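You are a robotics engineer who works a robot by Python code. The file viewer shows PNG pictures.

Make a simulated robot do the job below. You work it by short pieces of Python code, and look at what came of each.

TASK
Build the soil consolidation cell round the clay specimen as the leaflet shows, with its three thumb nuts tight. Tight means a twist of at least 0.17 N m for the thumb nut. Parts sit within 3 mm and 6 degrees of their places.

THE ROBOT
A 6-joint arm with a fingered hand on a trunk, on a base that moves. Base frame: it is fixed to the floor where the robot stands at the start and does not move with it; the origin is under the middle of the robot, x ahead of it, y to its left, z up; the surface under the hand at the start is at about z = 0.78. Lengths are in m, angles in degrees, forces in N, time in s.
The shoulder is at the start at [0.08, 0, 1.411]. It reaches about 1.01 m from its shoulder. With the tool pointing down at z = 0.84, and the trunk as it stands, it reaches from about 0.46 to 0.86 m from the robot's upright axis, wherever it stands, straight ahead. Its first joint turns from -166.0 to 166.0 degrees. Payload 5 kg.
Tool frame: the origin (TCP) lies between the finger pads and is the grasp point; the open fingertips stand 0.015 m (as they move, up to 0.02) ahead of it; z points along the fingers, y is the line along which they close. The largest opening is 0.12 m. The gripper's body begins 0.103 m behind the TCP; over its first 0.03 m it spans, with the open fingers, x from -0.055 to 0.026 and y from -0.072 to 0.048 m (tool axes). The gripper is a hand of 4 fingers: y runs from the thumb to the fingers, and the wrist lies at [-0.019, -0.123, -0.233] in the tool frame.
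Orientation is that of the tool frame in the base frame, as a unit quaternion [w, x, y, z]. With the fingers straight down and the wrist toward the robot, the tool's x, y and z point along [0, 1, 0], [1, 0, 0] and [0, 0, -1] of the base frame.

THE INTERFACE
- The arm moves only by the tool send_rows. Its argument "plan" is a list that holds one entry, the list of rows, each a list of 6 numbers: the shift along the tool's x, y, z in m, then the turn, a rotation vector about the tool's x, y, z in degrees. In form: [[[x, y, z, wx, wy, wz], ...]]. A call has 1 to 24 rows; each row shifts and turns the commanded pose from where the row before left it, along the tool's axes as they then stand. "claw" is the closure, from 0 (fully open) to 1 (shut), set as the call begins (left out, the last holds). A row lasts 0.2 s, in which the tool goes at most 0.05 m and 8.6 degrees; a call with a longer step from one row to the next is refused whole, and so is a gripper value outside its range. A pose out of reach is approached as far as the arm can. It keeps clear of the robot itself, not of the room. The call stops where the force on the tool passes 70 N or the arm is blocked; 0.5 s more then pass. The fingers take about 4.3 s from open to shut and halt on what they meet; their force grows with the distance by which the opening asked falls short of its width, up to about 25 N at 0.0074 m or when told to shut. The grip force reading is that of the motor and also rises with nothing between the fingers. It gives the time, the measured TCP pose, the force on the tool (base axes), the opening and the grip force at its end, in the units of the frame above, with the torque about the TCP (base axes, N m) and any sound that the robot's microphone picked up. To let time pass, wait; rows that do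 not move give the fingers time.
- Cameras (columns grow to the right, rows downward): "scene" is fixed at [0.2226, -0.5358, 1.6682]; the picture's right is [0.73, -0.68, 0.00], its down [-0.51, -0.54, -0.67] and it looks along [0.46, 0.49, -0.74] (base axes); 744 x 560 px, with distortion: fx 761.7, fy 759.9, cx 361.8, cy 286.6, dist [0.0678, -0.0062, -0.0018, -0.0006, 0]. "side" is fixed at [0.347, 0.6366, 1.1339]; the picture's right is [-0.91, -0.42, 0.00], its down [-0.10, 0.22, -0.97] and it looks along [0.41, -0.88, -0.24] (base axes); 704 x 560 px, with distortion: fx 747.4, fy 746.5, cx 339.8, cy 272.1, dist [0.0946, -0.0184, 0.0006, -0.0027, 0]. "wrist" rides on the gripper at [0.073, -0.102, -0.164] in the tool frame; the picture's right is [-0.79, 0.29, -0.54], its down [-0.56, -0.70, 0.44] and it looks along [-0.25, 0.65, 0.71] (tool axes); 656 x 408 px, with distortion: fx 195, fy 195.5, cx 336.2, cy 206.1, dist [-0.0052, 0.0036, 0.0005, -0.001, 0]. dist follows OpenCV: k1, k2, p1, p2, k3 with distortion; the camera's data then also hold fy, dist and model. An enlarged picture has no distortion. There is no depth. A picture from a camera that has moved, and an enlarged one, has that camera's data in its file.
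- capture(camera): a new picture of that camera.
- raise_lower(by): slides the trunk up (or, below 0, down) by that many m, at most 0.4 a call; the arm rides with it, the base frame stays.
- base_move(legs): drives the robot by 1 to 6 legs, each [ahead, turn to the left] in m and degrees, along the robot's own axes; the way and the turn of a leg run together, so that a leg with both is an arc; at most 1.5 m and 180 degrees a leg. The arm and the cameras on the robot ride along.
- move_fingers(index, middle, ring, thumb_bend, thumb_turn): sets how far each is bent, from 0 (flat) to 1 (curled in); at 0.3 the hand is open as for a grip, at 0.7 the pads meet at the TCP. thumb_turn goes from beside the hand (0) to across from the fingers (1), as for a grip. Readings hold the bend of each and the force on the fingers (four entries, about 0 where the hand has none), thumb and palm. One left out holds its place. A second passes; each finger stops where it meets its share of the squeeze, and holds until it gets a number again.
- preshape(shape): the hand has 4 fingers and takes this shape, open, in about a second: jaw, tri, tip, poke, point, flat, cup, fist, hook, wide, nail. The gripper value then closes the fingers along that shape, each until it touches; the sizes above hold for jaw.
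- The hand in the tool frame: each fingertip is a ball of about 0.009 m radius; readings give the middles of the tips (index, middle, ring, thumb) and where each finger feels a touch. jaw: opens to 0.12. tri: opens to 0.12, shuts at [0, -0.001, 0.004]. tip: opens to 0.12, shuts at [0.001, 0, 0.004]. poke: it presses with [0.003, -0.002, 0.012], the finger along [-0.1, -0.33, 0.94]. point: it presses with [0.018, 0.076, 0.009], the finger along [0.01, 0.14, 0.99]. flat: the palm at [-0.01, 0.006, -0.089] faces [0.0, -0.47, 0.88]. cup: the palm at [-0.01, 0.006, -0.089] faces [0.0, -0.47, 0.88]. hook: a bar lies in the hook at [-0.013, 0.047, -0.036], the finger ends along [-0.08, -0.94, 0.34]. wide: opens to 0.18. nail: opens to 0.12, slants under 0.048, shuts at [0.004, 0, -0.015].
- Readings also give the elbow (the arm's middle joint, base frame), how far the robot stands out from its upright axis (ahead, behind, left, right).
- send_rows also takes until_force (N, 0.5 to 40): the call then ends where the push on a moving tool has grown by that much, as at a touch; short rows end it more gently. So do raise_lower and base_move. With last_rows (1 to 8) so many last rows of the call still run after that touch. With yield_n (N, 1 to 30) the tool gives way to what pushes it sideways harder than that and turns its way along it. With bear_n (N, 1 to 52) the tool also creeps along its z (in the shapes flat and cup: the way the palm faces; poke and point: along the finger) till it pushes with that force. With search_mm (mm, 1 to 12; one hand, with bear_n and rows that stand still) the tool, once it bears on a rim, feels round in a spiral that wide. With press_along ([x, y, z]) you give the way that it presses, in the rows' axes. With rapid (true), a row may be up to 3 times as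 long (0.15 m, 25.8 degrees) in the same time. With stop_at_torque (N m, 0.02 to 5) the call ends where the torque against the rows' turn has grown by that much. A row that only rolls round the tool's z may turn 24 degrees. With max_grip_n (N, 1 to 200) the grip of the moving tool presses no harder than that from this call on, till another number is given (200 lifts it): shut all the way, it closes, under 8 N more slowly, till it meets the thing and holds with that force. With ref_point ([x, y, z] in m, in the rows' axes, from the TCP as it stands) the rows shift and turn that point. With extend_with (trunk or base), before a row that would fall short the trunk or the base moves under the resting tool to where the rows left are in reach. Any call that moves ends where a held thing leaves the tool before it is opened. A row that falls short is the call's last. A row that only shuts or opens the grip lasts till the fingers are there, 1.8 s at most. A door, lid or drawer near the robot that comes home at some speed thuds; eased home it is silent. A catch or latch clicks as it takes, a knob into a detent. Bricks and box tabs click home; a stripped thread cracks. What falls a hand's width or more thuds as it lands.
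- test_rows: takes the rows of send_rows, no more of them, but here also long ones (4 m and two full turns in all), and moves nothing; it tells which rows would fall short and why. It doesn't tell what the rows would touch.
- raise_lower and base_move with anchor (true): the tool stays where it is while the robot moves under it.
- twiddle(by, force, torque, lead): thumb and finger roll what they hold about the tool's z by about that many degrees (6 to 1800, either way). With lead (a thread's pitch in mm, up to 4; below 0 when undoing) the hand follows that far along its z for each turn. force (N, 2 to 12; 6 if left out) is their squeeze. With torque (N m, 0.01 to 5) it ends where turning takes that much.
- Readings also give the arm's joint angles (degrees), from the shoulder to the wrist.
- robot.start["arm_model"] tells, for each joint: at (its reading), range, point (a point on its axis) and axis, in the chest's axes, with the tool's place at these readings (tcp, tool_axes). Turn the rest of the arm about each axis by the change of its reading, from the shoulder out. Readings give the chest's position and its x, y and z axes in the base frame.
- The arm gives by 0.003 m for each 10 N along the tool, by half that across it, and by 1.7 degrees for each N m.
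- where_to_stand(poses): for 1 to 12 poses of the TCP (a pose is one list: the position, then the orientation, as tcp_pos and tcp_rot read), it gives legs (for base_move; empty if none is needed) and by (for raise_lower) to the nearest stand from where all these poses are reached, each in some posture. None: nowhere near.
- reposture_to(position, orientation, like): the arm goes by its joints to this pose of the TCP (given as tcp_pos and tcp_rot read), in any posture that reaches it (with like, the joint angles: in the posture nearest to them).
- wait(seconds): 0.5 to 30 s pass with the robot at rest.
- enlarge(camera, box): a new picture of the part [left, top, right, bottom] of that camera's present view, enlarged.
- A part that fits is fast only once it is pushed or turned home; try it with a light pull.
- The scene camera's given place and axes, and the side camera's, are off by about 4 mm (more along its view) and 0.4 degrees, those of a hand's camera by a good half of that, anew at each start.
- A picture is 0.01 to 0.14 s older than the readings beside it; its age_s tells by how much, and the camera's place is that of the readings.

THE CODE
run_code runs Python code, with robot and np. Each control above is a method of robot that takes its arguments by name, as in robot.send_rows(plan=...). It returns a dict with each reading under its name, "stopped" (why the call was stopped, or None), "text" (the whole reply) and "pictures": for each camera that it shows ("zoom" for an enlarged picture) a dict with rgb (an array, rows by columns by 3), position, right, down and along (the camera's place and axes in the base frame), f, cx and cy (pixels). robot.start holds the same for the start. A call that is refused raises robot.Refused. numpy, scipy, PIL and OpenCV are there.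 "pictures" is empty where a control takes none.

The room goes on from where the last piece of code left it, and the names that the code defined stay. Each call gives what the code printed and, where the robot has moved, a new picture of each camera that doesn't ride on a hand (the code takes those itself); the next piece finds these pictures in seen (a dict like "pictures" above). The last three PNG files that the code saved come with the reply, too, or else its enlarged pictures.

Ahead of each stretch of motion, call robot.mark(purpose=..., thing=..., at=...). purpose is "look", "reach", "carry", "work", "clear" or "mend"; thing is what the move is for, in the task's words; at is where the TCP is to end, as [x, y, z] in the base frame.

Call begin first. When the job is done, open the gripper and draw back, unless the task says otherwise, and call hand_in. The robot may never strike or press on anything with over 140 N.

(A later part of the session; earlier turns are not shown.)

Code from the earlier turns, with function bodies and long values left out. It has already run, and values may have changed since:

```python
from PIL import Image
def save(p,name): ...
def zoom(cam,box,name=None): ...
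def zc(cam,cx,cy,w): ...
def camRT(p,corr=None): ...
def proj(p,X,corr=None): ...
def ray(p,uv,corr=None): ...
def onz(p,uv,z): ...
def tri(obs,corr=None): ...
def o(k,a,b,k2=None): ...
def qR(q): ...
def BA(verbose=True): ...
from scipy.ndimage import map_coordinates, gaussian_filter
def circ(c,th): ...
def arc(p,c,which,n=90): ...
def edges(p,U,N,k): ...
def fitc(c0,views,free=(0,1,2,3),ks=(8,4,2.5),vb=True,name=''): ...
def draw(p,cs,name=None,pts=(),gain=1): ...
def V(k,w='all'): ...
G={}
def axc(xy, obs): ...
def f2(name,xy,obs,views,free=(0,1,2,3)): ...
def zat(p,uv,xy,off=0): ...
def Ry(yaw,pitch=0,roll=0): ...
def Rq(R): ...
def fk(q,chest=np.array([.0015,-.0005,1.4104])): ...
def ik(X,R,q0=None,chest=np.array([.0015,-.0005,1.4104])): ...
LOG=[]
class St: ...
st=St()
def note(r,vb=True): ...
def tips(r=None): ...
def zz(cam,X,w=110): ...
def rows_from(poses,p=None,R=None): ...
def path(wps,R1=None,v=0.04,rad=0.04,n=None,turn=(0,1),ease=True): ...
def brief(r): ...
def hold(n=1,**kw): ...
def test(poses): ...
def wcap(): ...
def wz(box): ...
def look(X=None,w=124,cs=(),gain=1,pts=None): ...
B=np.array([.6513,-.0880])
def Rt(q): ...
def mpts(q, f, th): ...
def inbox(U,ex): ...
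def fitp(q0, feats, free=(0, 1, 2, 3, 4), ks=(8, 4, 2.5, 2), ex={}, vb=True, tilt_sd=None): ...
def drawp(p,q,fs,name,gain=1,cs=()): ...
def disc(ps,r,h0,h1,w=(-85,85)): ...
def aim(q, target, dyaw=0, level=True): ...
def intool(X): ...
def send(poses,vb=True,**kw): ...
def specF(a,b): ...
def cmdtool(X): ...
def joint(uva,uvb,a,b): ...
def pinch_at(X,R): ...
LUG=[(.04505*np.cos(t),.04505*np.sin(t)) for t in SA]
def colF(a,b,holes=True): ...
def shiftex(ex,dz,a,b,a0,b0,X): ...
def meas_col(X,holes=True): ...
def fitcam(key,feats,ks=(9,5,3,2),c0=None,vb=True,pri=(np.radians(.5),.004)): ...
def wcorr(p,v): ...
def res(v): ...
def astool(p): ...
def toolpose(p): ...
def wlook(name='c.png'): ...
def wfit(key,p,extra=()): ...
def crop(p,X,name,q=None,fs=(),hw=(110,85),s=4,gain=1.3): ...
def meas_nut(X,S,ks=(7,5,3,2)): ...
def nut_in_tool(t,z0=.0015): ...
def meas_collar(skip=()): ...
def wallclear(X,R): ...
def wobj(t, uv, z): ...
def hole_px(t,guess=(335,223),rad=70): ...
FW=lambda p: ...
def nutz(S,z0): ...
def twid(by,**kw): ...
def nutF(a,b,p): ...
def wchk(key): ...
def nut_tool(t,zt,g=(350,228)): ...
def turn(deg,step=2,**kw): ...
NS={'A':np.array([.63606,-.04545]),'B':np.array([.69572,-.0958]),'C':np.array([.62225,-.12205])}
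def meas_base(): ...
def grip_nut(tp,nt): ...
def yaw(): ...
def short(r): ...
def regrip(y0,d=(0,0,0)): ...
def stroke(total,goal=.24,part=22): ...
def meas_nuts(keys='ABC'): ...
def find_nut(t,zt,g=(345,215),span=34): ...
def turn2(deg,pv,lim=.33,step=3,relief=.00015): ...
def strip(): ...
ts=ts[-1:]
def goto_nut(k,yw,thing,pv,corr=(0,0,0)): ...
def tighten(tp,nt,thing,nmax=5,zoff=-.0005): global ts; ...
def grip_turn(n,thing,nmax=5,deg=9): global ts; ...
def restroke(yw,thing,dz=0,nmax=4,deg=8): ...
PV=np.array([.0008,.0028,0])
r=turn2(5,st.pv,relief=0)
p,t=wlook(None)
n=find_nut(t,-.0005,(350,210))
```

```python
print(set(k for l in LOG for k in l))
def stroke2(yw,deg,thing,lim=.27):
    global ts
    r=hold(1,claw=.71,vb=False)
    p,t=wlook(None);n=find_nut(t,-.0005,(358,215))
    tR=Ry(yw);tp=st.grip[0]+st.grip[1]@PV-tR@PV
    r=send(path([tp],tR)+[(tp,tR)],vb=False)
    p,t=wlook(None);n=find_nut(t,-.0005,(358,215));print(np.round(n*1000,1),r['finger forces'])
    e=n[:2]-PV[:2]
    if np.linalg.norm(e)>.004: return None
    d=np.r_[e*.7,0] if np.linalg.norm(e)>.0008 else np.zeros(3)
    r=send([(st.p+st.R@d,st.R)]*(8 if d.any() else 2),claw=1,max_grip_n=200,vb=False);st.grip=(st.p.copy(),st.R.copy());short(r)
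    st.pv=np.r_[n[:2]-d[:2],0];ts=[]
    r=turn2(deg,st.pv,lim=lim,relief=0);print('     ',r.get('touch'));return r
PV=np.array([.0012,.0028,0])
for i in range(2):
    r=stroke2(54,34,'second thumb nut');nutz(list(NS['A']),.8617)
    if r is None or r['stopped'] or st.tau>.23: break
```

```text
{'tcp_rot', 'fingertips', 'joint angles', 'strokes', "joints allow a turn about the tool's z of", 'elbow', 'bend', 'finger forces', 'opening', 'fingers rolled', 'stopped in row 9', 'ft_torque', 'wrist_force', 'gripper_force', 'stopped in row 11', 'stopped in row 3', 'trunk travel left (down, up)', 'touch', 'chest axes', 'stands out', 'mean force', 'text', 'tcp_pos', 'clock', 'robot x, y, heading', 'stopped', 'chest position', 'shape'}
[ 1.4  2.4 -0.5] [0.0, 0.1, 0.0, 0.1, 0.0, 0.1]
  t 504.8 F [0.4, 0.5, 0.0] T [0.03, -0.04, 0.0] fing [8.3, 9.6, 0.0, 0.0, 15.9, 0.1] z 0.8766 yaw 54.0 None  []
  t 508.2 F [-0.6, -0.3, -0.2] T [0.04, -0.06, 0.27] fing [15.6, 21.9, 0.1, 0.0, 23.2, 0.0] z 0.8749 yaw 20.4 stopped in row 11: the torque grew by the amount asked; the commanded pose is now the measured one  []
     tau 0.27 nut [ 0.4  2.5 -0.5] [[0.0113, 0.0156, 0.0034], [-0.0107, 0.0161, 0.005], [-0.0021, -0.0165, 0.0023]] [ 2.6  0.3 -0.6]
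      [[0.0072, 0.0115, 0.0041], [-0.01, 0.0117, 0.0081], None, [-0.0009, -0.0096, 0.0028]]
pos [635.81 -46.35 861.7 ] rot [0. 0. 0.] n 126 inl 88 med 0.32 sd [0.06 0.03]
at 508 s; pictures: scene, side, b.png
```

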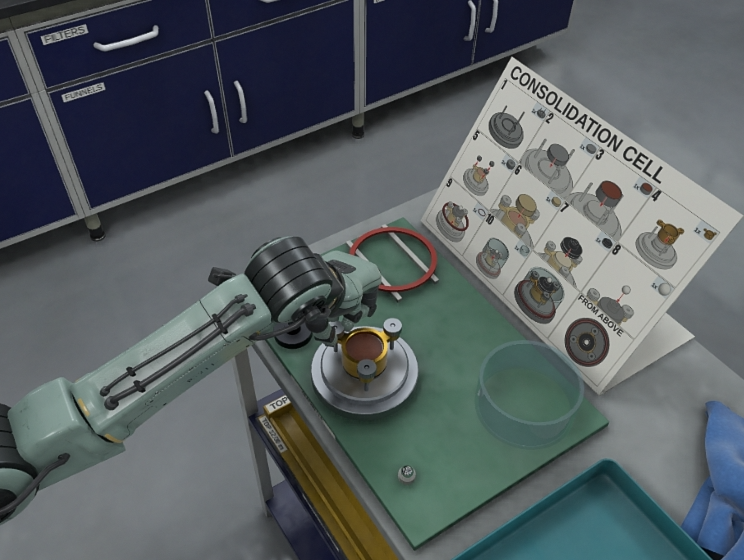

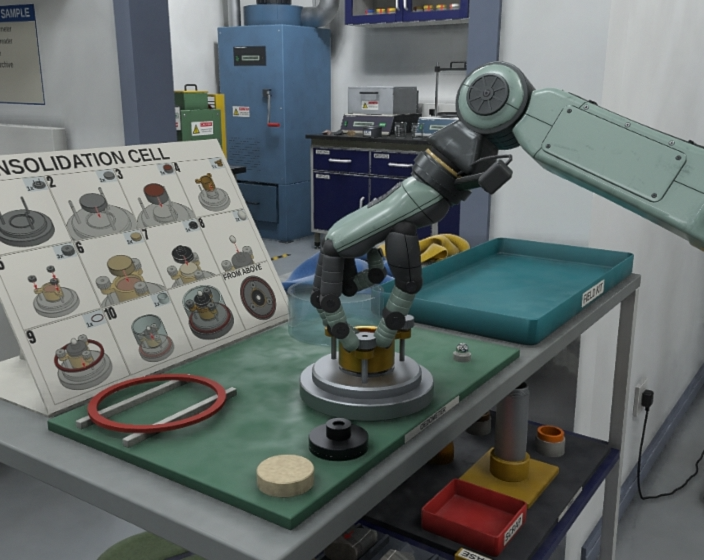

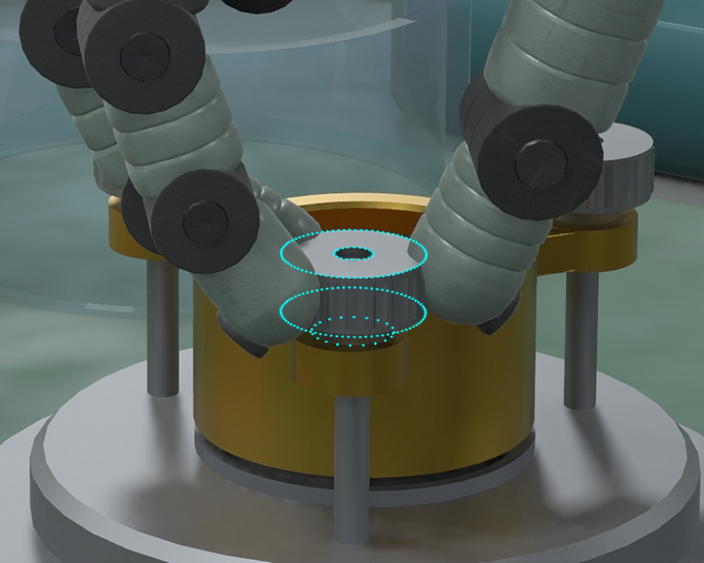

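```python
def knurl(k='A'):
    a=zz('side',[*NS[k],.87],100);C=camRT(a)[1];az=np.arctan2(C[1]-NS[k][1],C[0]-NS[k][0])
    th=az+np.radians(np.arange(-70,70,.25));rows=[]
    for z in np.arange(.8745,.8665,-.0002):
        U=proj(a,circ([*NS[k],z,.0125],th));rows.append(map_coordinates(a['rgb'].mean(-1),[U[:,1],U[:,0]],order=1))
    return np.array(rows)
def stroke3(yw,steps,deg,dz=0):
    global ts
    r=hold(1,claw=.71,vb=False)
    p,t=wlook(None);n=find_nut(t,-.0005,(358,215));print(np.round(n*1000,1),r['tcp_pos'])
    tR=Ry(yw);tp=st.p+st.R@np.r_[n[:2],0]-tR@(PV-[.0003,.001,0])+[0,0,dz]
    r=send(path([tp],tR)+[(tp,tR)],vb=False)
    p,t=wlook(None);n=find_nut(t,0,(358,215));print(np.round(n*1000,1),r['finger forces'])
    e=n[:2]-PV[:2]
    if np.linalg.norm(e)>.004: return None
    d=np.r_[e*.7,0] if np.linalg.norm(e)>.0008 else np.zeros(3)
    r=send([(st.p+st.R@d,st.R)]*(8 if d.any() else 2),claw=1,max_grip_n=200,vb=False);st.grip=(st.p.copy(),st.R.copy());short(r)
    st.pv=np.r_[n[:2]-d[:2],0];ts=[];K=[knurl()]
    for i in range(steps):
        r=turn2(deg,st.pv,lim=.34,relief=0);print('     ',r.get('touch'));K.append(knurl())
        if r['stopped'] or st.tau>.27: break
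    im=np.vstack([np.clip((k-np.median(k[:,250:450]))*6+128,0,255) for k in K]).astype(np.uint8);Image.fromarray(im).resize((1120,im.shape[0]*2)).save('c.png')
    return r
r=stroke3(56,5,6,.0006);nutz(list(NS['A']),.8617)
```

```text
[ 0.2  2.6 -0.5] [0.6349, -0.0464, 0.8748]
[1.4 2.6 0. ] [0.0, 0.0, 0.0, 0.1, 0.0, 0.1]
  t 514.0 F [2.8, -2.2, 0.6] T [0.01, -0.03, 0.04] fing [10.4, 10.9, 0.1, 0.0, 20.4, 0.1] z 0.8761 yaw 56.0 None  []
  t 514.8 F [3.2, -2.1, 0.8] T [0.02, -0.05, 0.06] fing [11.4, 13.7, 0.1, 0.0, 21.3, 0.0] z 0.8761 yaw 50.0 None  []
     tau 0.068 nut [ 1.7  2.  -0.5] [[0.0122, 0.0178, 0.0043], [-0.0126, 0.014, 0.0037], [-0.0011, -0.0173, 0.003]] [1.8 0.4 0. ]
      [[0.0083, 0.0118, 0.0039], [-0.0065, 0.0086, 0.0041], None, [-0.0002, -0.0104, 0.0037]]
  t 515.5 F [0.4, -0.8, -0.1] T [-0.01, 0.0, 0.12] fing [12.4, 12.3, 0.0, 0.1, 21.5, 0.0] z 0.8762 yaw 44.0 None  []
     tau 0.121 nut [ 1.8  1.6 -0.5] [[0.0122, 0.0178, 0.0043], [-0.0119, 0.0145, 0.0054], [-0.0021, -0.0169, 0.0029]] [1.8 0.3 0.1]
      [[0.0077, 0.012, 0.0038], [-0.008, 0.0089, 0.0046], None, [0.0004, -0.0101, 0.0032]]
  t 516.1 F [1.5, -1.9, -0.5] T [0.02, -0.05, 0.1] fing [13.2, 12.9, 0.0, 0.0, 23.2, 0.0] z 0.8761 yaw 38.0 None  []
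     tau 0.104 nut [ 1.9  1.8 -0.5] [[0.0116, 0.0166, 0.0048], [-0.0119, 0.0145, 0.0054], [-0.0021, -0.0169, 0.0029]] [ 1.7 -0.8  0. ]
      [[0.0075, 0.012, 0.0041], [-0.0063, 0.0101, 0.0043], None, [-0.0003, -0.0105, 0.0026]]
  t 516.8 F [2.5, -2.5, 0.4] T [0.01, -0.07, 0.13] fing [14.9, 12.5, 0.1, 0.0, 23.3, 0.0] z 0.876 yaw 32.0 None  []
     tau 0.139 nut [ 2.   2.  -0.5] [[0.0113, 0.0184, 0.0041], [-0.0116, 0.0142, 0.0045], [-0.0007, -0.0167, 0.0027]] [ 1.8 -1.  -0.1]
      [[0.0084, 0.013, 0.004], [-0.0064, 0.0088, 0.0037], None, [0.0012, -0.0101, 0.0028]]
  t 517.5 F [2.8, -1.6, -0.6] T [0.0, -0.01, 0.14] fing [14.7, 12.2, 0.1, 0.0, 23.4, 0.1] z 0.876 yaw 26.0 None  []
     tau 0.15 nut [ 2.5  2.  -0.5] [[0.0113, 0.0184, 0.0041], [-0.0116, 0.0142, 0.0045], [-0.0002, -0.0176, 0.0027]] [ 1.8 -1.2 -0.1]
      [[0.0075, 0.0125, 0.0033], [-0.0066, 0.0087, 0.0039], None, [0.0012, -0.0097, 0.0033]]
pos [635.81 -46.35 861.62] rot [0. 0. 0.] n 131 inl 93 med 0.3 sd [0.06 0.03]
at 517 s; pictures: scene, side, c.png, b.png
```

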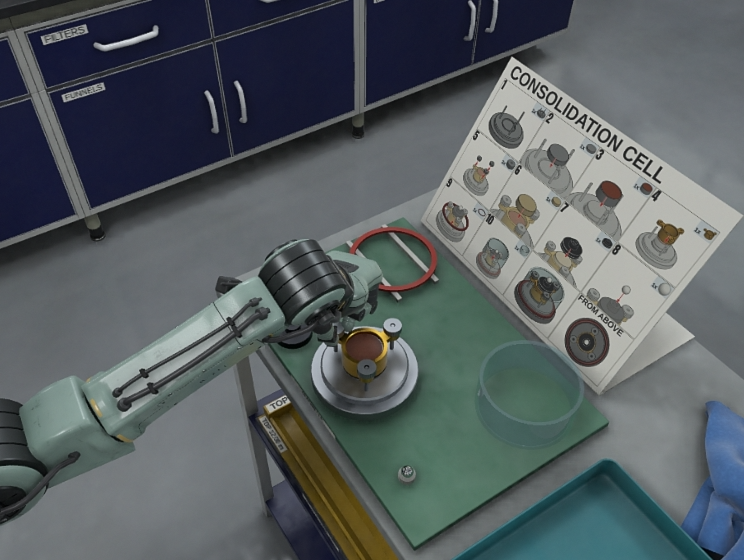

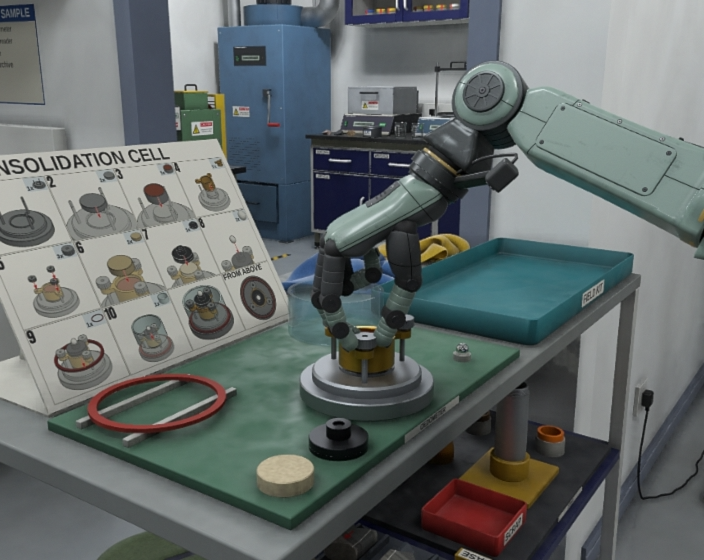

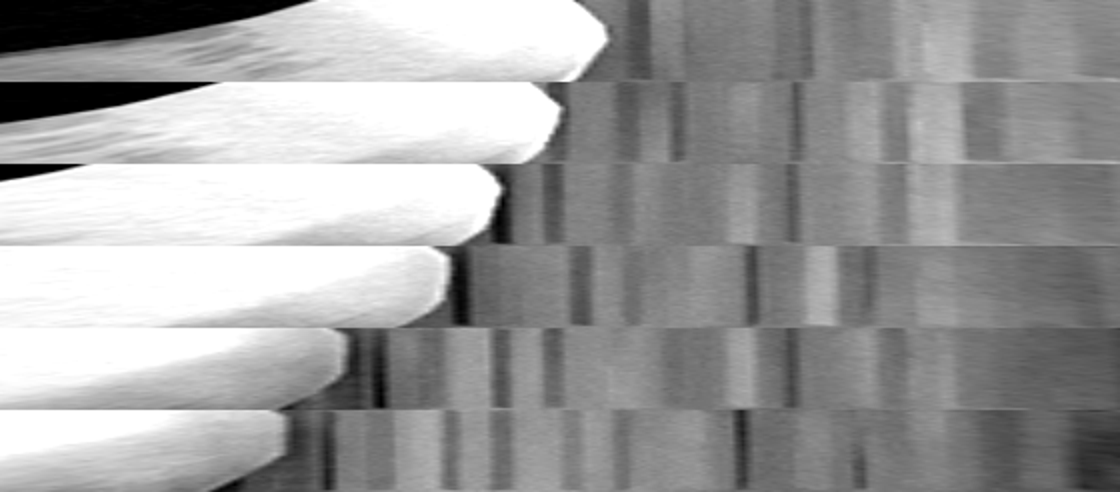

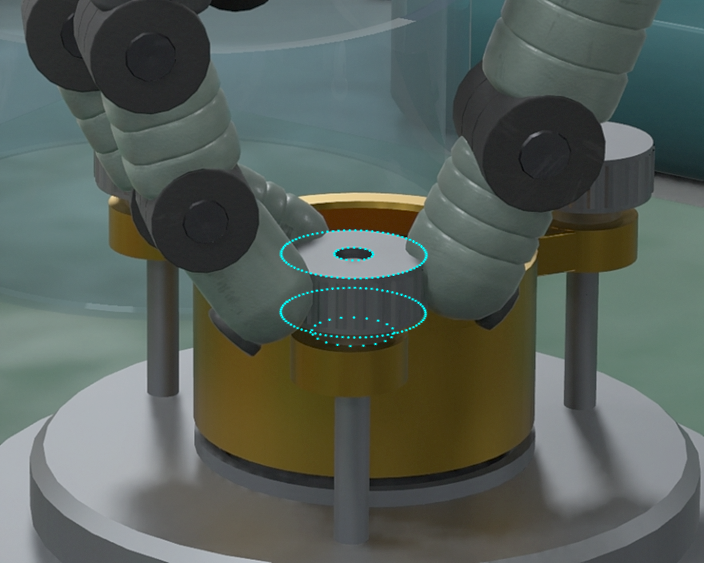

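```python
qq,a2,b2=meas_collar((0,1,2))
print([round((qq[2]+(Rt(qq)@[*l,.032])[2])*1000,2) for l in LUG])
NS['B']=np.array([.6955,-.0960]);meas_nuts('BC')
crop(zz('scene',[*B,.86],100),[*B,.86],'b.png',hw=(200,170),s=2)
```

```text
pos [651.01 -88.06 829.45] rot [ 0.15  0.23 -0.43] n 424 inl 378 med 0.3 sd [0.05 0.04 0.03 0.05 0.06 0.09]
[np.float64(861.61), np.float64(861.25), np.float64(861.47)]
pos [695.   -96.65 861.56] rot [0. 0. 0.] n 162 inl 140 med 0.24 sd [0.05 0.04 0.06]
pos [ 621.88 -123.05  861.47] rot [0. 0. 0.] n 174 inl 152 med 0.25 sd [0.04 0.04 0.06]
at 517 s; pictures: a.png, b.png
```

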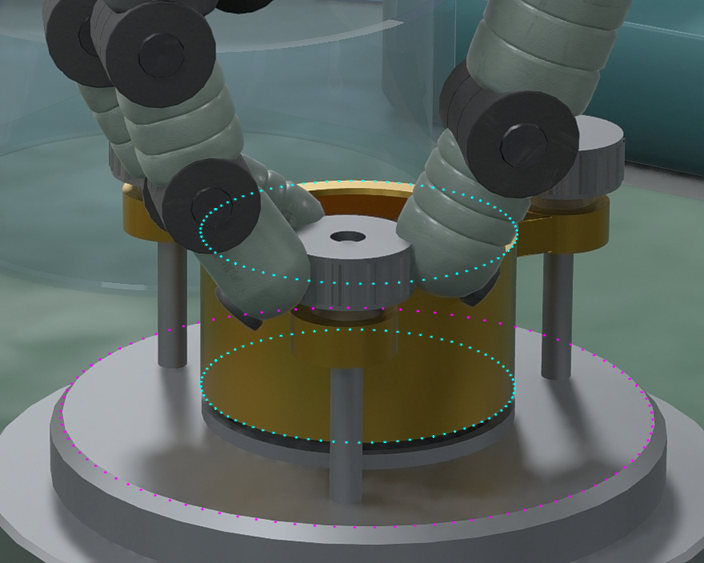

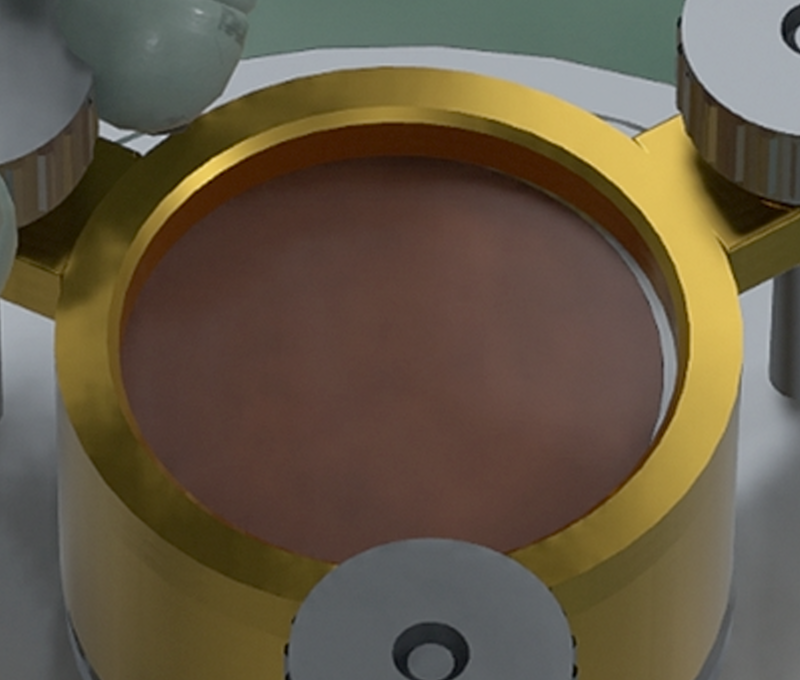

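```python
def nut_rel(k,vb=True):
    b=zz('scene',[*NS[k],.875],100)
    q=fitp([*NS[k],.8615],[(b,(0,0,.014,.01235),(-180,180)),(b,(0,0,.014,.0033),(60,300))],free=(0,1),ks=(6,3,2),vb=False)
    s=fitp([*q[:2],.874],[(b,(0,0,0,.002),(70,290))],free=(2,),ks=(3,2,1.5),vb=False)
    h=.8615-(s[2]-.874);print(k,np.round(q[:2]*1000,2),'nut bottom',round(h*1000,2));return crop(b,[*q[:2],.872],None,hw=(80,80),s=3)
ims=[nut_rel(k) for k in 'ABC'];Image.fromarray(np.hstack(ims)).save('a.png');IM0=ims
```

```text
A [635.54 -46.27] nut bottom 860.38
B [695.08 -96.63] nut bottom 861.07
C [ 621.87 -123.03] nut bottom 861.37
at 517 s; pictures: a.png
```

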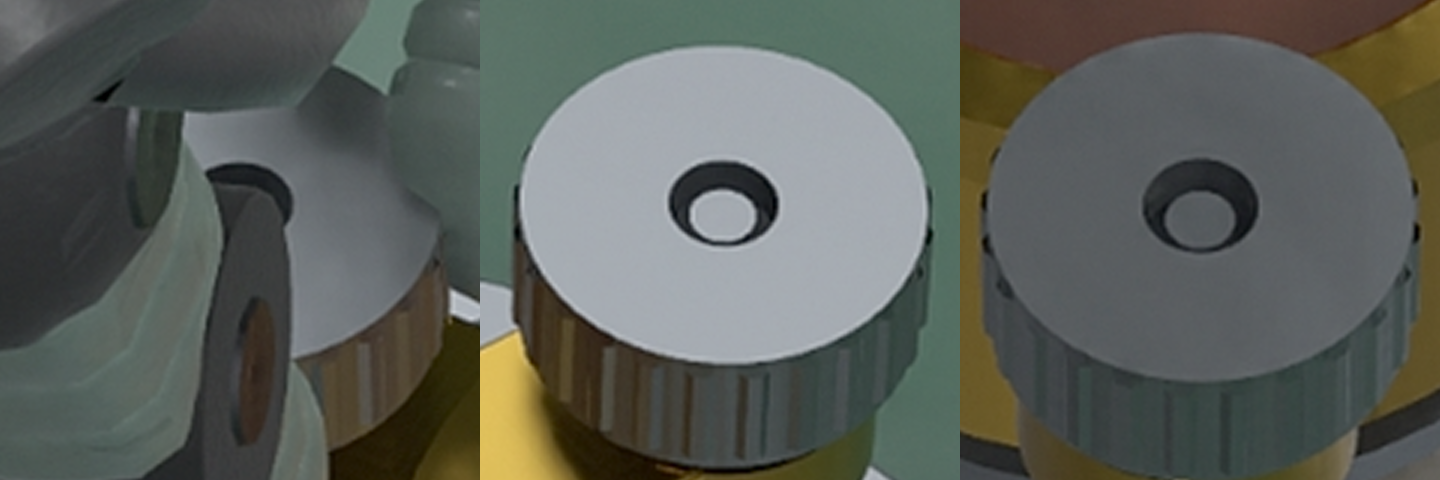

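```python
r=turn2(6,st.pv,lim=.34,relief=0);print(r['touch'])
for i in range(2):
    r=stroke3(56,3,12,0);nutz(list(NS['A']),.8615)
    if r is None or r['stopped'] or st.tau>.23: break
ims=[nut_rel(k) for k in 'BC'];Image.fromarray(np.vstack([np.hstack(IM0[1:]),np.hstack(ims)])).save('a.png')
```

```text
t 518.2 F [0.2, -2.3, 0.2] T [0.01, -0.05, 0.12] fing [14.5, 11.8, 0.0, 0.0, 23.8, 0.0] z 0.8755 yaw 20.0 None  []
     tau 0.123 nut [ 2.3  2.1 -0.5] [[0.0113, 0.018, 0.0044], [-0.0116, 0.0142, 0.0045], [-0.0002, -0.0176, 0.0027]] [ 1.1 -1.8 -0.6]
[[0.0079, 0.0124, 0.0044], [-0.0077, 0.0098, 0.0044], None, [0.0004, -0.0102, 0.0027]]
[ 1.   2.7 -0.5] [0.6331, -0.0474, 0.8769]
[2.2 2.3 0. ] [0.1, 0.1, 0.0, 0.0, 0.0, 0.0]
  t 524.3 F [1.3, -0.1, -0.1] T [0.04, 0.0, 0.06] fing [8.5, 6.6, 0.1, 0.0, 14.2, 0.0] z 0.8764 yaw 56.0 None  []
  t 525.5 F [-0.4, -0.3, -0.2] T [0.01, 0.02, 0.11] fing [14.2, 11.7, 0.1, 0.1, 23.1, 0.0] z 0.8763 yaw 44.0 None  []
     tau 0.109 nut [ 1.2  1.8 -0.5] [[0.0113, 0.0164, 0.0059], [-0.0105, 0.0146, 0.0037], [-0.0037, -0.0164, 0.0029]] [ 1.5 -0.5  0.2]
      [[0.0084, 0.0118, 0.0046], [-0.0079, 0.0102, 0.0033], None, [-0.0018, -0.0103, 0.0031]]
  t 526.6 F [0.4, 3.3, -0.3] T [0.02, 0.02, 0.2] fing [16.4, 12.0, 0.0, 0.0, 22.8, 0.1] z 0.8764 yaw 32.0 None  []
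     tau 0.198 nut [ 1.4  1.7 -0.5] [[0.0116, 0.0166, 0.0045], [-0.0113, 0.016, 0.0051], [-0.0017, -0.0162, 0.003]] [ 1.7 -0.7  0.3]
      [[0.0077, 0.0111, 0.0045], [-0.0063, 0.0109, 0.0055], None, [-0.0014, -0.0099, 0.0024]]
  t 527.9 F [1.0, -1.8, 0.2] T [0.02, -0.02, 0.11] fing [16.9, 8.8, 0.1, 0.0, 21.0, 0.0] z 0.8774 yaw 20.0 None  []
     tau 0.115 nut [ 2.9  1.9 -0.5] [[0.011, 0.0169, 0.0046], [-0.0122, 0.013, 0.0043], [0.0012, -0.0178, 0.0027]] [ 2.2 -1.8  1.3]
      [[0.0081, 0.0122, 0.0056], [-0.0077, 0.0104, 0.0031], None, [0.0017, -0.0102, 0.0025]]
pos [635.81 -46.35 861.57] rot [0. 0. 0.] n 125 inl 89 med 0.33 sd [0.06 0.03]
[ 1.2  2.  -0.5] [0.6331, -0.0475, 0.8777]
[0.5 2.2 0. ] [0.0, 0.0, 0.1, 0.1, 0.0, 0.0]
  t 534.4 F [0.7, 0.6, 0.1] T [0.06, 0.0, -0.06] fing [12.2, 11.2, 0.0, 0.0, 20.3, 0.0] z 0.877 yaw 56.0 None  []
  t 535.6 F [-0.3, 0.0, 0.5] T [0.02, -0.03, 0.03] fing [13.5, 13.1, 0.1, 0.0, 21.5, 0.1] z 0.8768 yaw 44.0 None  []
     tau 0.029 nut [ 2.1  1.  -0.5] [[0.0128, 0.0155, 0.0038], [-0.0106, 0.0159, 0.0049], [-0.0015, -0.0168, 0.0033]] [ 1.6 -0.9  0.7]
      [[0.0092, 0.0106, 0.0044], [-0.0062, 0.0105, 0.0036], None, [-0.0009, -0.0095, 0.0029]]
  t 536.9 F [0.6, 0.2, 2.0] T [0.03, 0.0, 0.21] fing [20.8, 13.4, 0.1, 0.1, 23.4, 0.0] z 0.8767 yaw 32.0 None  []
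     tau 0.211 nut [ 1.4  1.9 -0.5] [[0.0112, 0.0166, 0.0046], [-0.013, 0.0125, 0.0042], [-0.0019, -0.0155, 0.0029]] [ 1.3 -0.6  0.6]
      [[0.0082, 0.0126, 0.0046], [-0.0082, 0.0092, 0.0035], None, [-0.0015, -0.0098, 0.0029]]
  t 538.0 F [0.6, -2.8, -0.1] T [0.0, -0.07, 0.22] fing [21.3, 17.7, 0.0, 0.1, 24.6, 0.0] z 0.877 yaw 20.0 None  []
     tau 0.223 nut [ 2.   1.3 -0.5] [[0.0112, 0.0166, 0.0046], [-0.0111, 0.0149, 0.0043], [-0.0019, -0.0177, 0.0029]] [ 2.  -1.2  0.9]
      [[0.0067, 0.0118, 0.0047], [-0.0066, 0.01, 0.0035], None, [-0.0001, -0.0106, 0.0029]]
pos [635.82 -46.35 861.52] rot [0. 0. 0.] n 125 inl 88 med 0.3 sd [0.06 0.03]
B [695.06 -96.63] nut bottom 861.08
C [ 621.86 -123.02] nut bottom 861.36
at 538 s; pictures: scene, side, c.png, b.png, a.png
```

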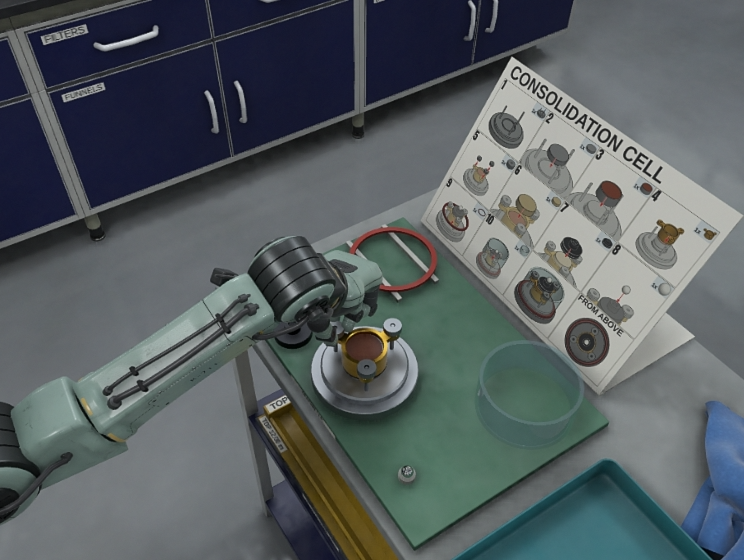

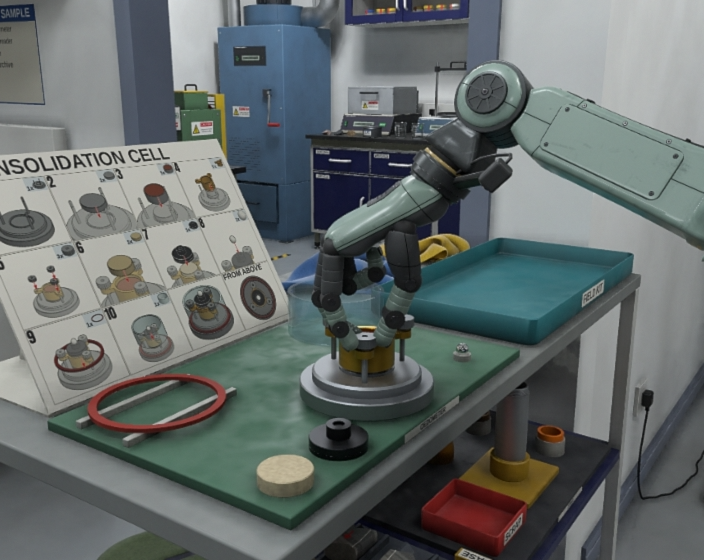

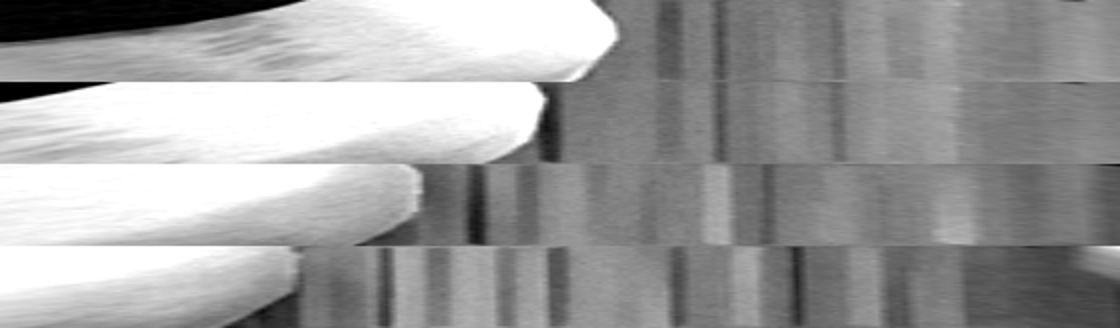

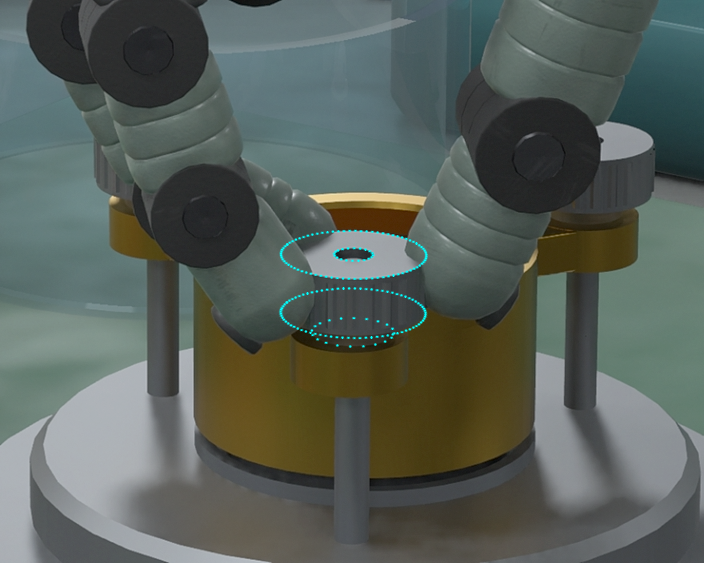

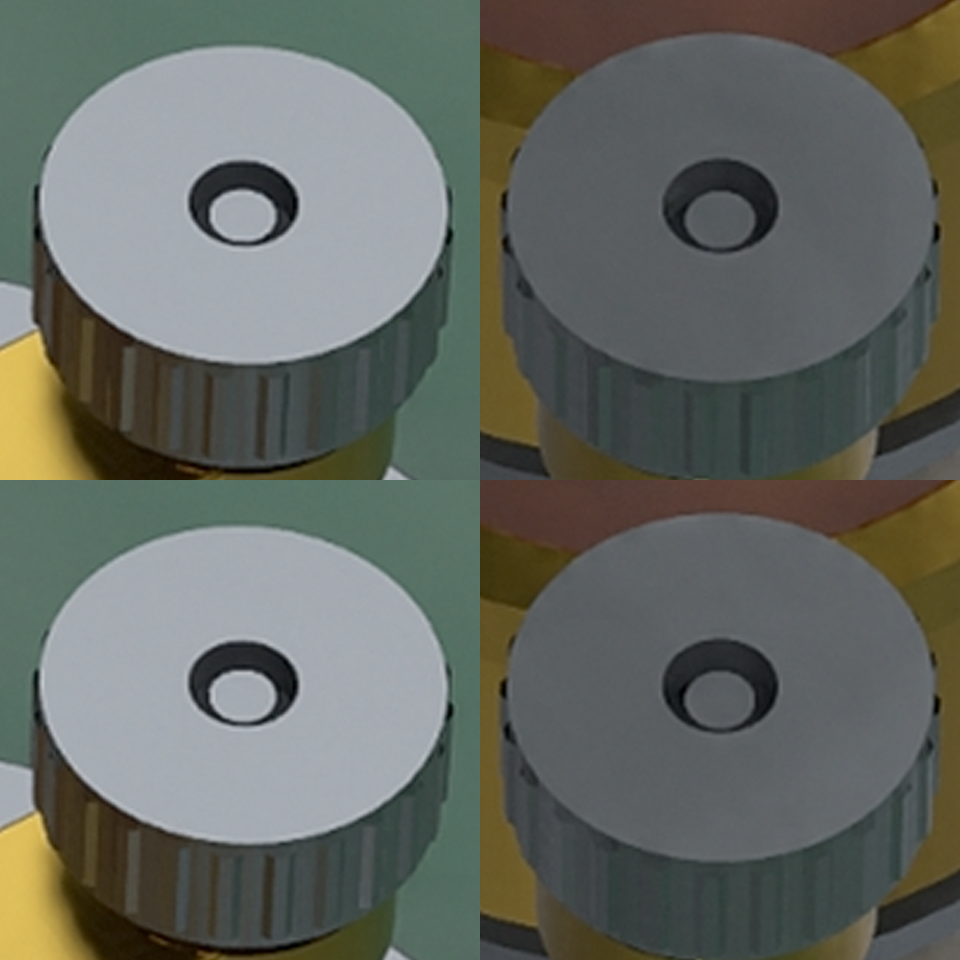

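```python
IM1=ims
r=stroke3(56,4,9,-.0003);nutz(list(NS['A']),.8615)
ims=[nut_rel(k) for k in 'BC'];Image.fromarray(np.vstack([np.hstack(x)[300:] for x in(IM0[1:],IM1,ims)])).save('a.png')
```

```text
[ 0.1  1.7 -0.5] [0.6337, -0.0478, 0.8771]
[1.6 3.2 0. ] [0.1, 0.0, 0.0, 0.0, 1.4, 0.0]
  t 543.7 F [-0.5, -2.0, 0.0] T [-0.01, -0.02, 0.0] fing [10.9, 9.6, 0.0, 0.0, 22.3, 0.0] z 0.8756 yaw 56.0 None  []
  t 544.9 F [-3.5, -2.6, -0.4] T [0.02, 0.02, 0.14] fing [12.4, 10.2, 0.0, 0.0, 23.1, 0.1] z 0.8771 yaw 47.0 None  []
     tau 0.131 nut [ 1.5  3.5 -0.5] [[0.0125, 0.0178, 0.0045], [-0.0137, 0.0149, 0.0038], [-0.0022, -0.0154, 0.002]] [ 2.7 -1.7  1.3]
      [[0.0082, 0.0141, 0.0038], [-0.0086, 0.0099, 0.0044], None, [0.0002, -0.009, 0.0031]]
  t 545.7 F [-1.1, -3.5, 0.0] T [0.04, -0.02, 0.11] fing [13.8, 8.3, 0.0, 0.0, 24.0, 0.0] z 0.8771 yaw 38.0 None  []
     tau 0.112 nut [ 1.7  3.2 -0.5] [[0.0108, 0.0184, 0.0041], [-0.0137, 0.0149, 0.0038], [-0.0038, -0.0152, 0.0027]] [ 3.3 -1.6  1.3]
      [[0.0088, 0.0128, 0.0038], [-0.0074, 0.0114, 0.0039], None, [-0.0009, -0.0096, 0.0014]]
  t 546.7 F [0.8, -3.8, 0.6] T [0.0, 0.0, 0.17] fing [16.3, 10.5, 0.0, 0.1, 23.2, 0.0] z 0.8755 yaw 29.0 None  []
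     tau 0.18 nut [ 2.6  3.6 -0.5] [[0.0114, 0.0185, 0.0034], [-0.0129, 0.0138, 0.0041], [-0.0038, -0.0144, 0.0018]] [ 2.3 -2.6 -0.3]
      [[0.0085, 0.0133, 0.0043], [-0.0068, 0.0097, 0.0042], None, [-0.0019, -0.0077, 0.0023]]
  t 547.6 F [-0.7, -1.3, 0.1] T [0.0, -0.02, 0.29] fing [18.5, 10.8, 0.1, 0.0, 23.0, 0.0] z 0.8758 yaw 20.0 None  []
     tau 0.292 nut [ 1.8  3.6 -0.5] [[0.0118, 0.0183, 0.0042], [-0.0131, 0.0156, 0.0045], [-0.0014, -0.0152, 0.0027]] [ 2.2 -2.5  0. ]
      [[0.0081, 0.0144, 0.0043], [-0.008, 0.0094, 0.0034], None, [-0.001, -0.0079, 0.0031]]
pos [635.89 -46.35 861.52] rot [0. 0. 0.] n 122 inl 87 med 0.35 sd [0.06 0.03]
B [695.11 -96.58] nut bottom 861.15
C [ 621.87 -122.98] nut bottom 861.39
at 548 s; pictures: scene, side, c.png, b.png, a.png
```

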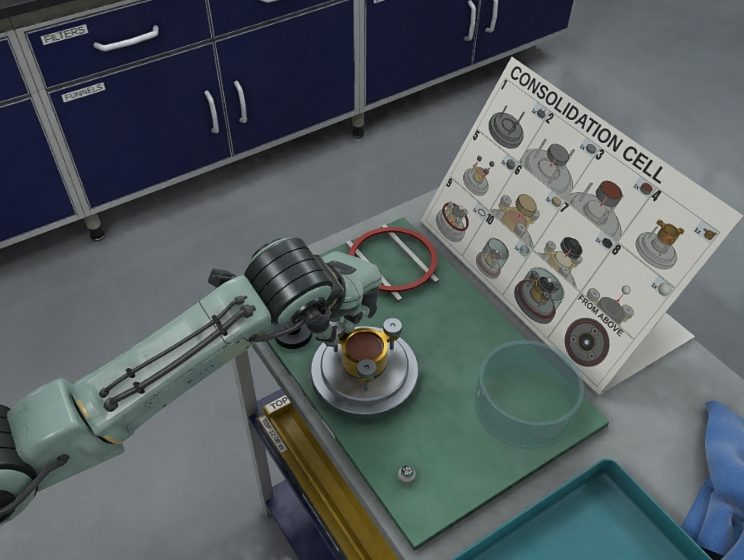

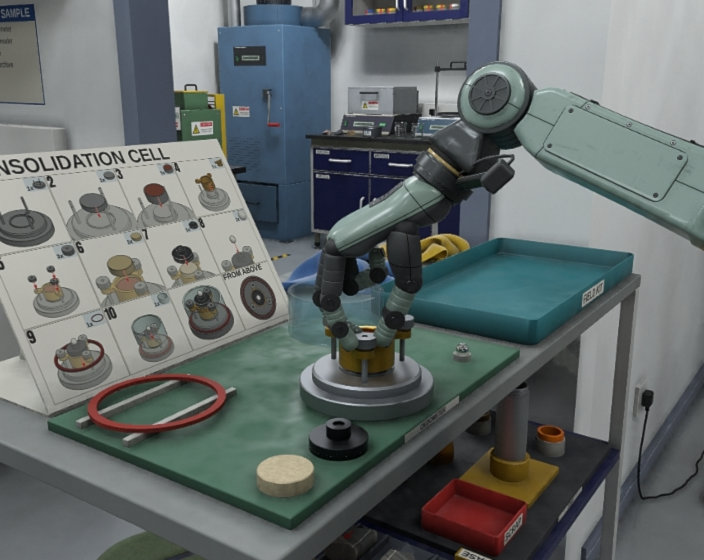

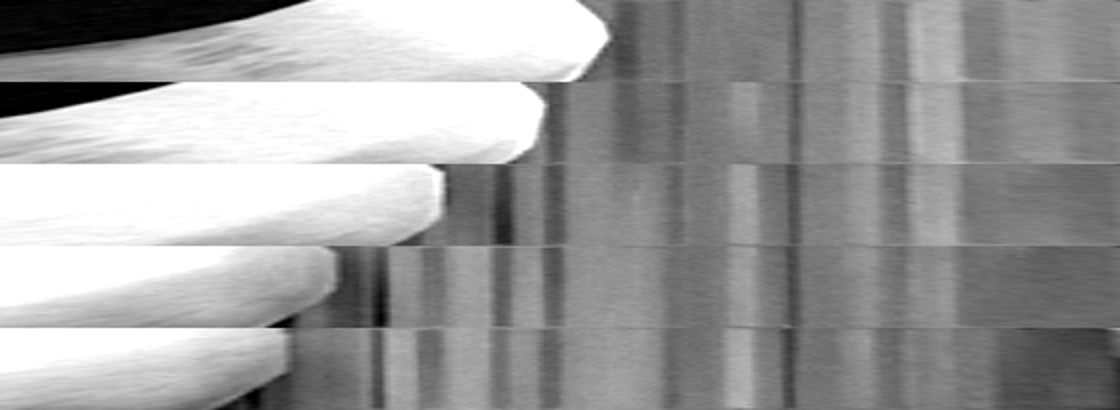

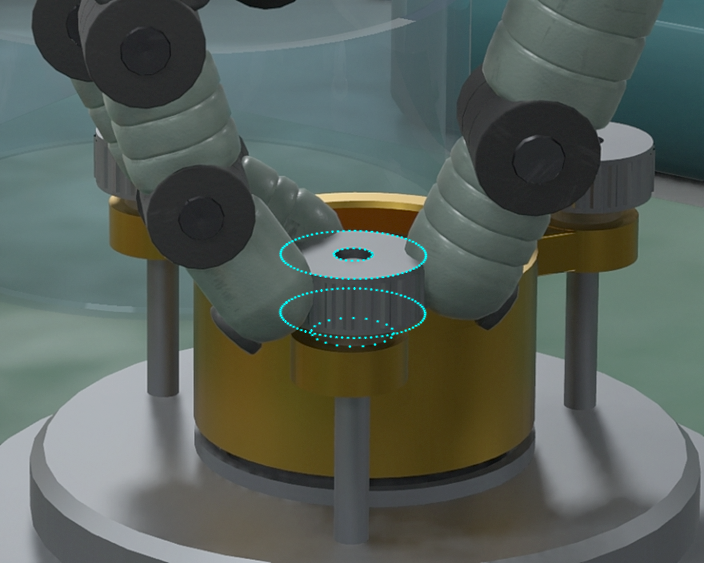

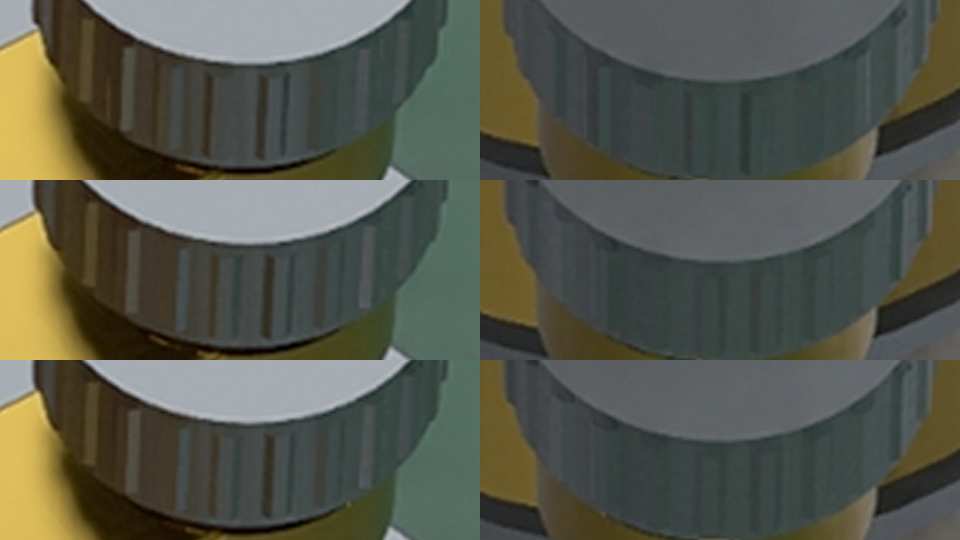

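```python
IM2=ims
robot.mark(purpose='clear',thing='second thumb nut',at=[st.p[0],st.p[1],.91])
r=hold(1,claw=.68,vb=False);short(r)
r=send(path([[st.p[0],st.p[1],.912]],v=.014))
be=G['beige_bot'][:2];tR=Ry(-40)
e=np.array(r['tcp_pos'])-st.p;e[2]=0;print(e)
st.p=st.p+(e-[0,-.001,0])*.6
OC=np.array([-.0007,-.0022,0.0003])
PCs=np.array([.0004+.0025,-.0005,.0043])
tp=np.r_[be,.8038]-OC-tR@PCs
robot.mark(purpose='reach',thing='beige porous stone',at=tp.tolist())
r=note(robot.preshape(shape='tip'),False)
ps=path([[tp[0],tp[1],.915],tp+[0,0,.02]],tR,v=.026,rad=.06,turn=(0,.85));print(len(ps))
r=send(ps+[ps[-1]],claw=.475,max_grip_n=9)
a,b=look();p,t=wlook()
qq,a2,b2=meas_collar((0,1,2));meas_base();meas_nuts();IM3=[nut_rel(k) for k in 'ABC']
draw(a,[],'a.png')
```

```text
t 549.2 F [-1.1, 0.2, -0.1] T [-0.02, -0.01, 0.0] fing [0.1, 0.0, 0.1, 0.1, 0.1, 0.1] z 0.8759 yaw 20.0 None  []
clock: 550.5; tcp_pos: [0.6326, -0.0511, 0.9128]; wrist_force: [0.7, -0.3, -0.1]; ft_torque: [-0.01, 0.0, 0.01]; opening: 0.0378; gripper_force: 0.1; finger forces: [0.0, 0.0, 0.0, 0.0, 0.0, 0.1]; fingertips: [[0.0112, 0.0288, 0.0043], [-0.0124, 0.0281, 0.004], [-0.0329, -0.0082, -0.0662], [-0.0006, -0.0286, 0.0042]]; joint angles: [14.1, 13.8, 0.0, 103.3, 20.2, -84.9, -29.7]; joints allow a turn about the tool's z of: [110.0, -80.0]; chest position: [-0.001, -0.0003, 1.411]
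  err mm [ 1.1  -4.73  0.8 ] deg [ 0.5  -0.49 -0.37] stopped None
[ 0.0011 -0.0047  0.    ]
12
clock: 554.3; tcp_pos: [0.6431, 0.1181, 0.8312]; wrist_force: [-0.4, 0.3, -0.3]; ft_torque: [0.03, 0.03, 0.02]; opening: 0.0629; gripper_force: 0.1; finger forces: [0.0, 0.1, 0.1, 0.1, 0.1, 0.0]; fingertips: [[-0.0004, 0.0405, 0.0045], [-0.0112, -0.0041, -0.0548], [-0.0337, -0.0082, -0.0649], [-0.0004, -0.0416, 0.0038]]; joint angles: [-21.6, 15.8, 0.0, 86.4, -32.1, -83.4, 60.5]; joints allow a turn about the tool's z of: [90.0, -170.0]; chest position: [-0.0008, -0.0001, 1.411]
  err mm [3.33 1.4  3.4 ] deg [ 0.5  -0.53 -0.2 ] stopped None
pos [651.02 -88.16 829.66] rot [ 0.04  0.05 -0.42] n 474 inl 425 med 0.3 sd [0.04 0.04 0.02 0.05 0.06 0.09]
base [651.05 -88.52 812.    73.85] n 141 med 0.24
pos [635.52 -46.32 861.74] rot [0. 0. 0.] n 238 inl 174 med 0.35 sd [0.05 0.04 0.03]
pos [694.43 -97.16 862.87] rot [0. 0. 0.] n 188 inl 147 med 0.24 sd [0.04 0.04 0.05]
pos [ 621.91 -122.98  861.68] rot [0. 0. 0.] n 238 inl 206 med 0.28 sd [0.04 0.03 0.03]
A [635.59 -46.19] nut bottom 861.51
B [695.28 -96.4 ] nut bottom 861.48
C [ 621.95 -122.88] nut bottom 861.55
at 554 s; pictures: scene, side, b.png, c.png, a.png
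```

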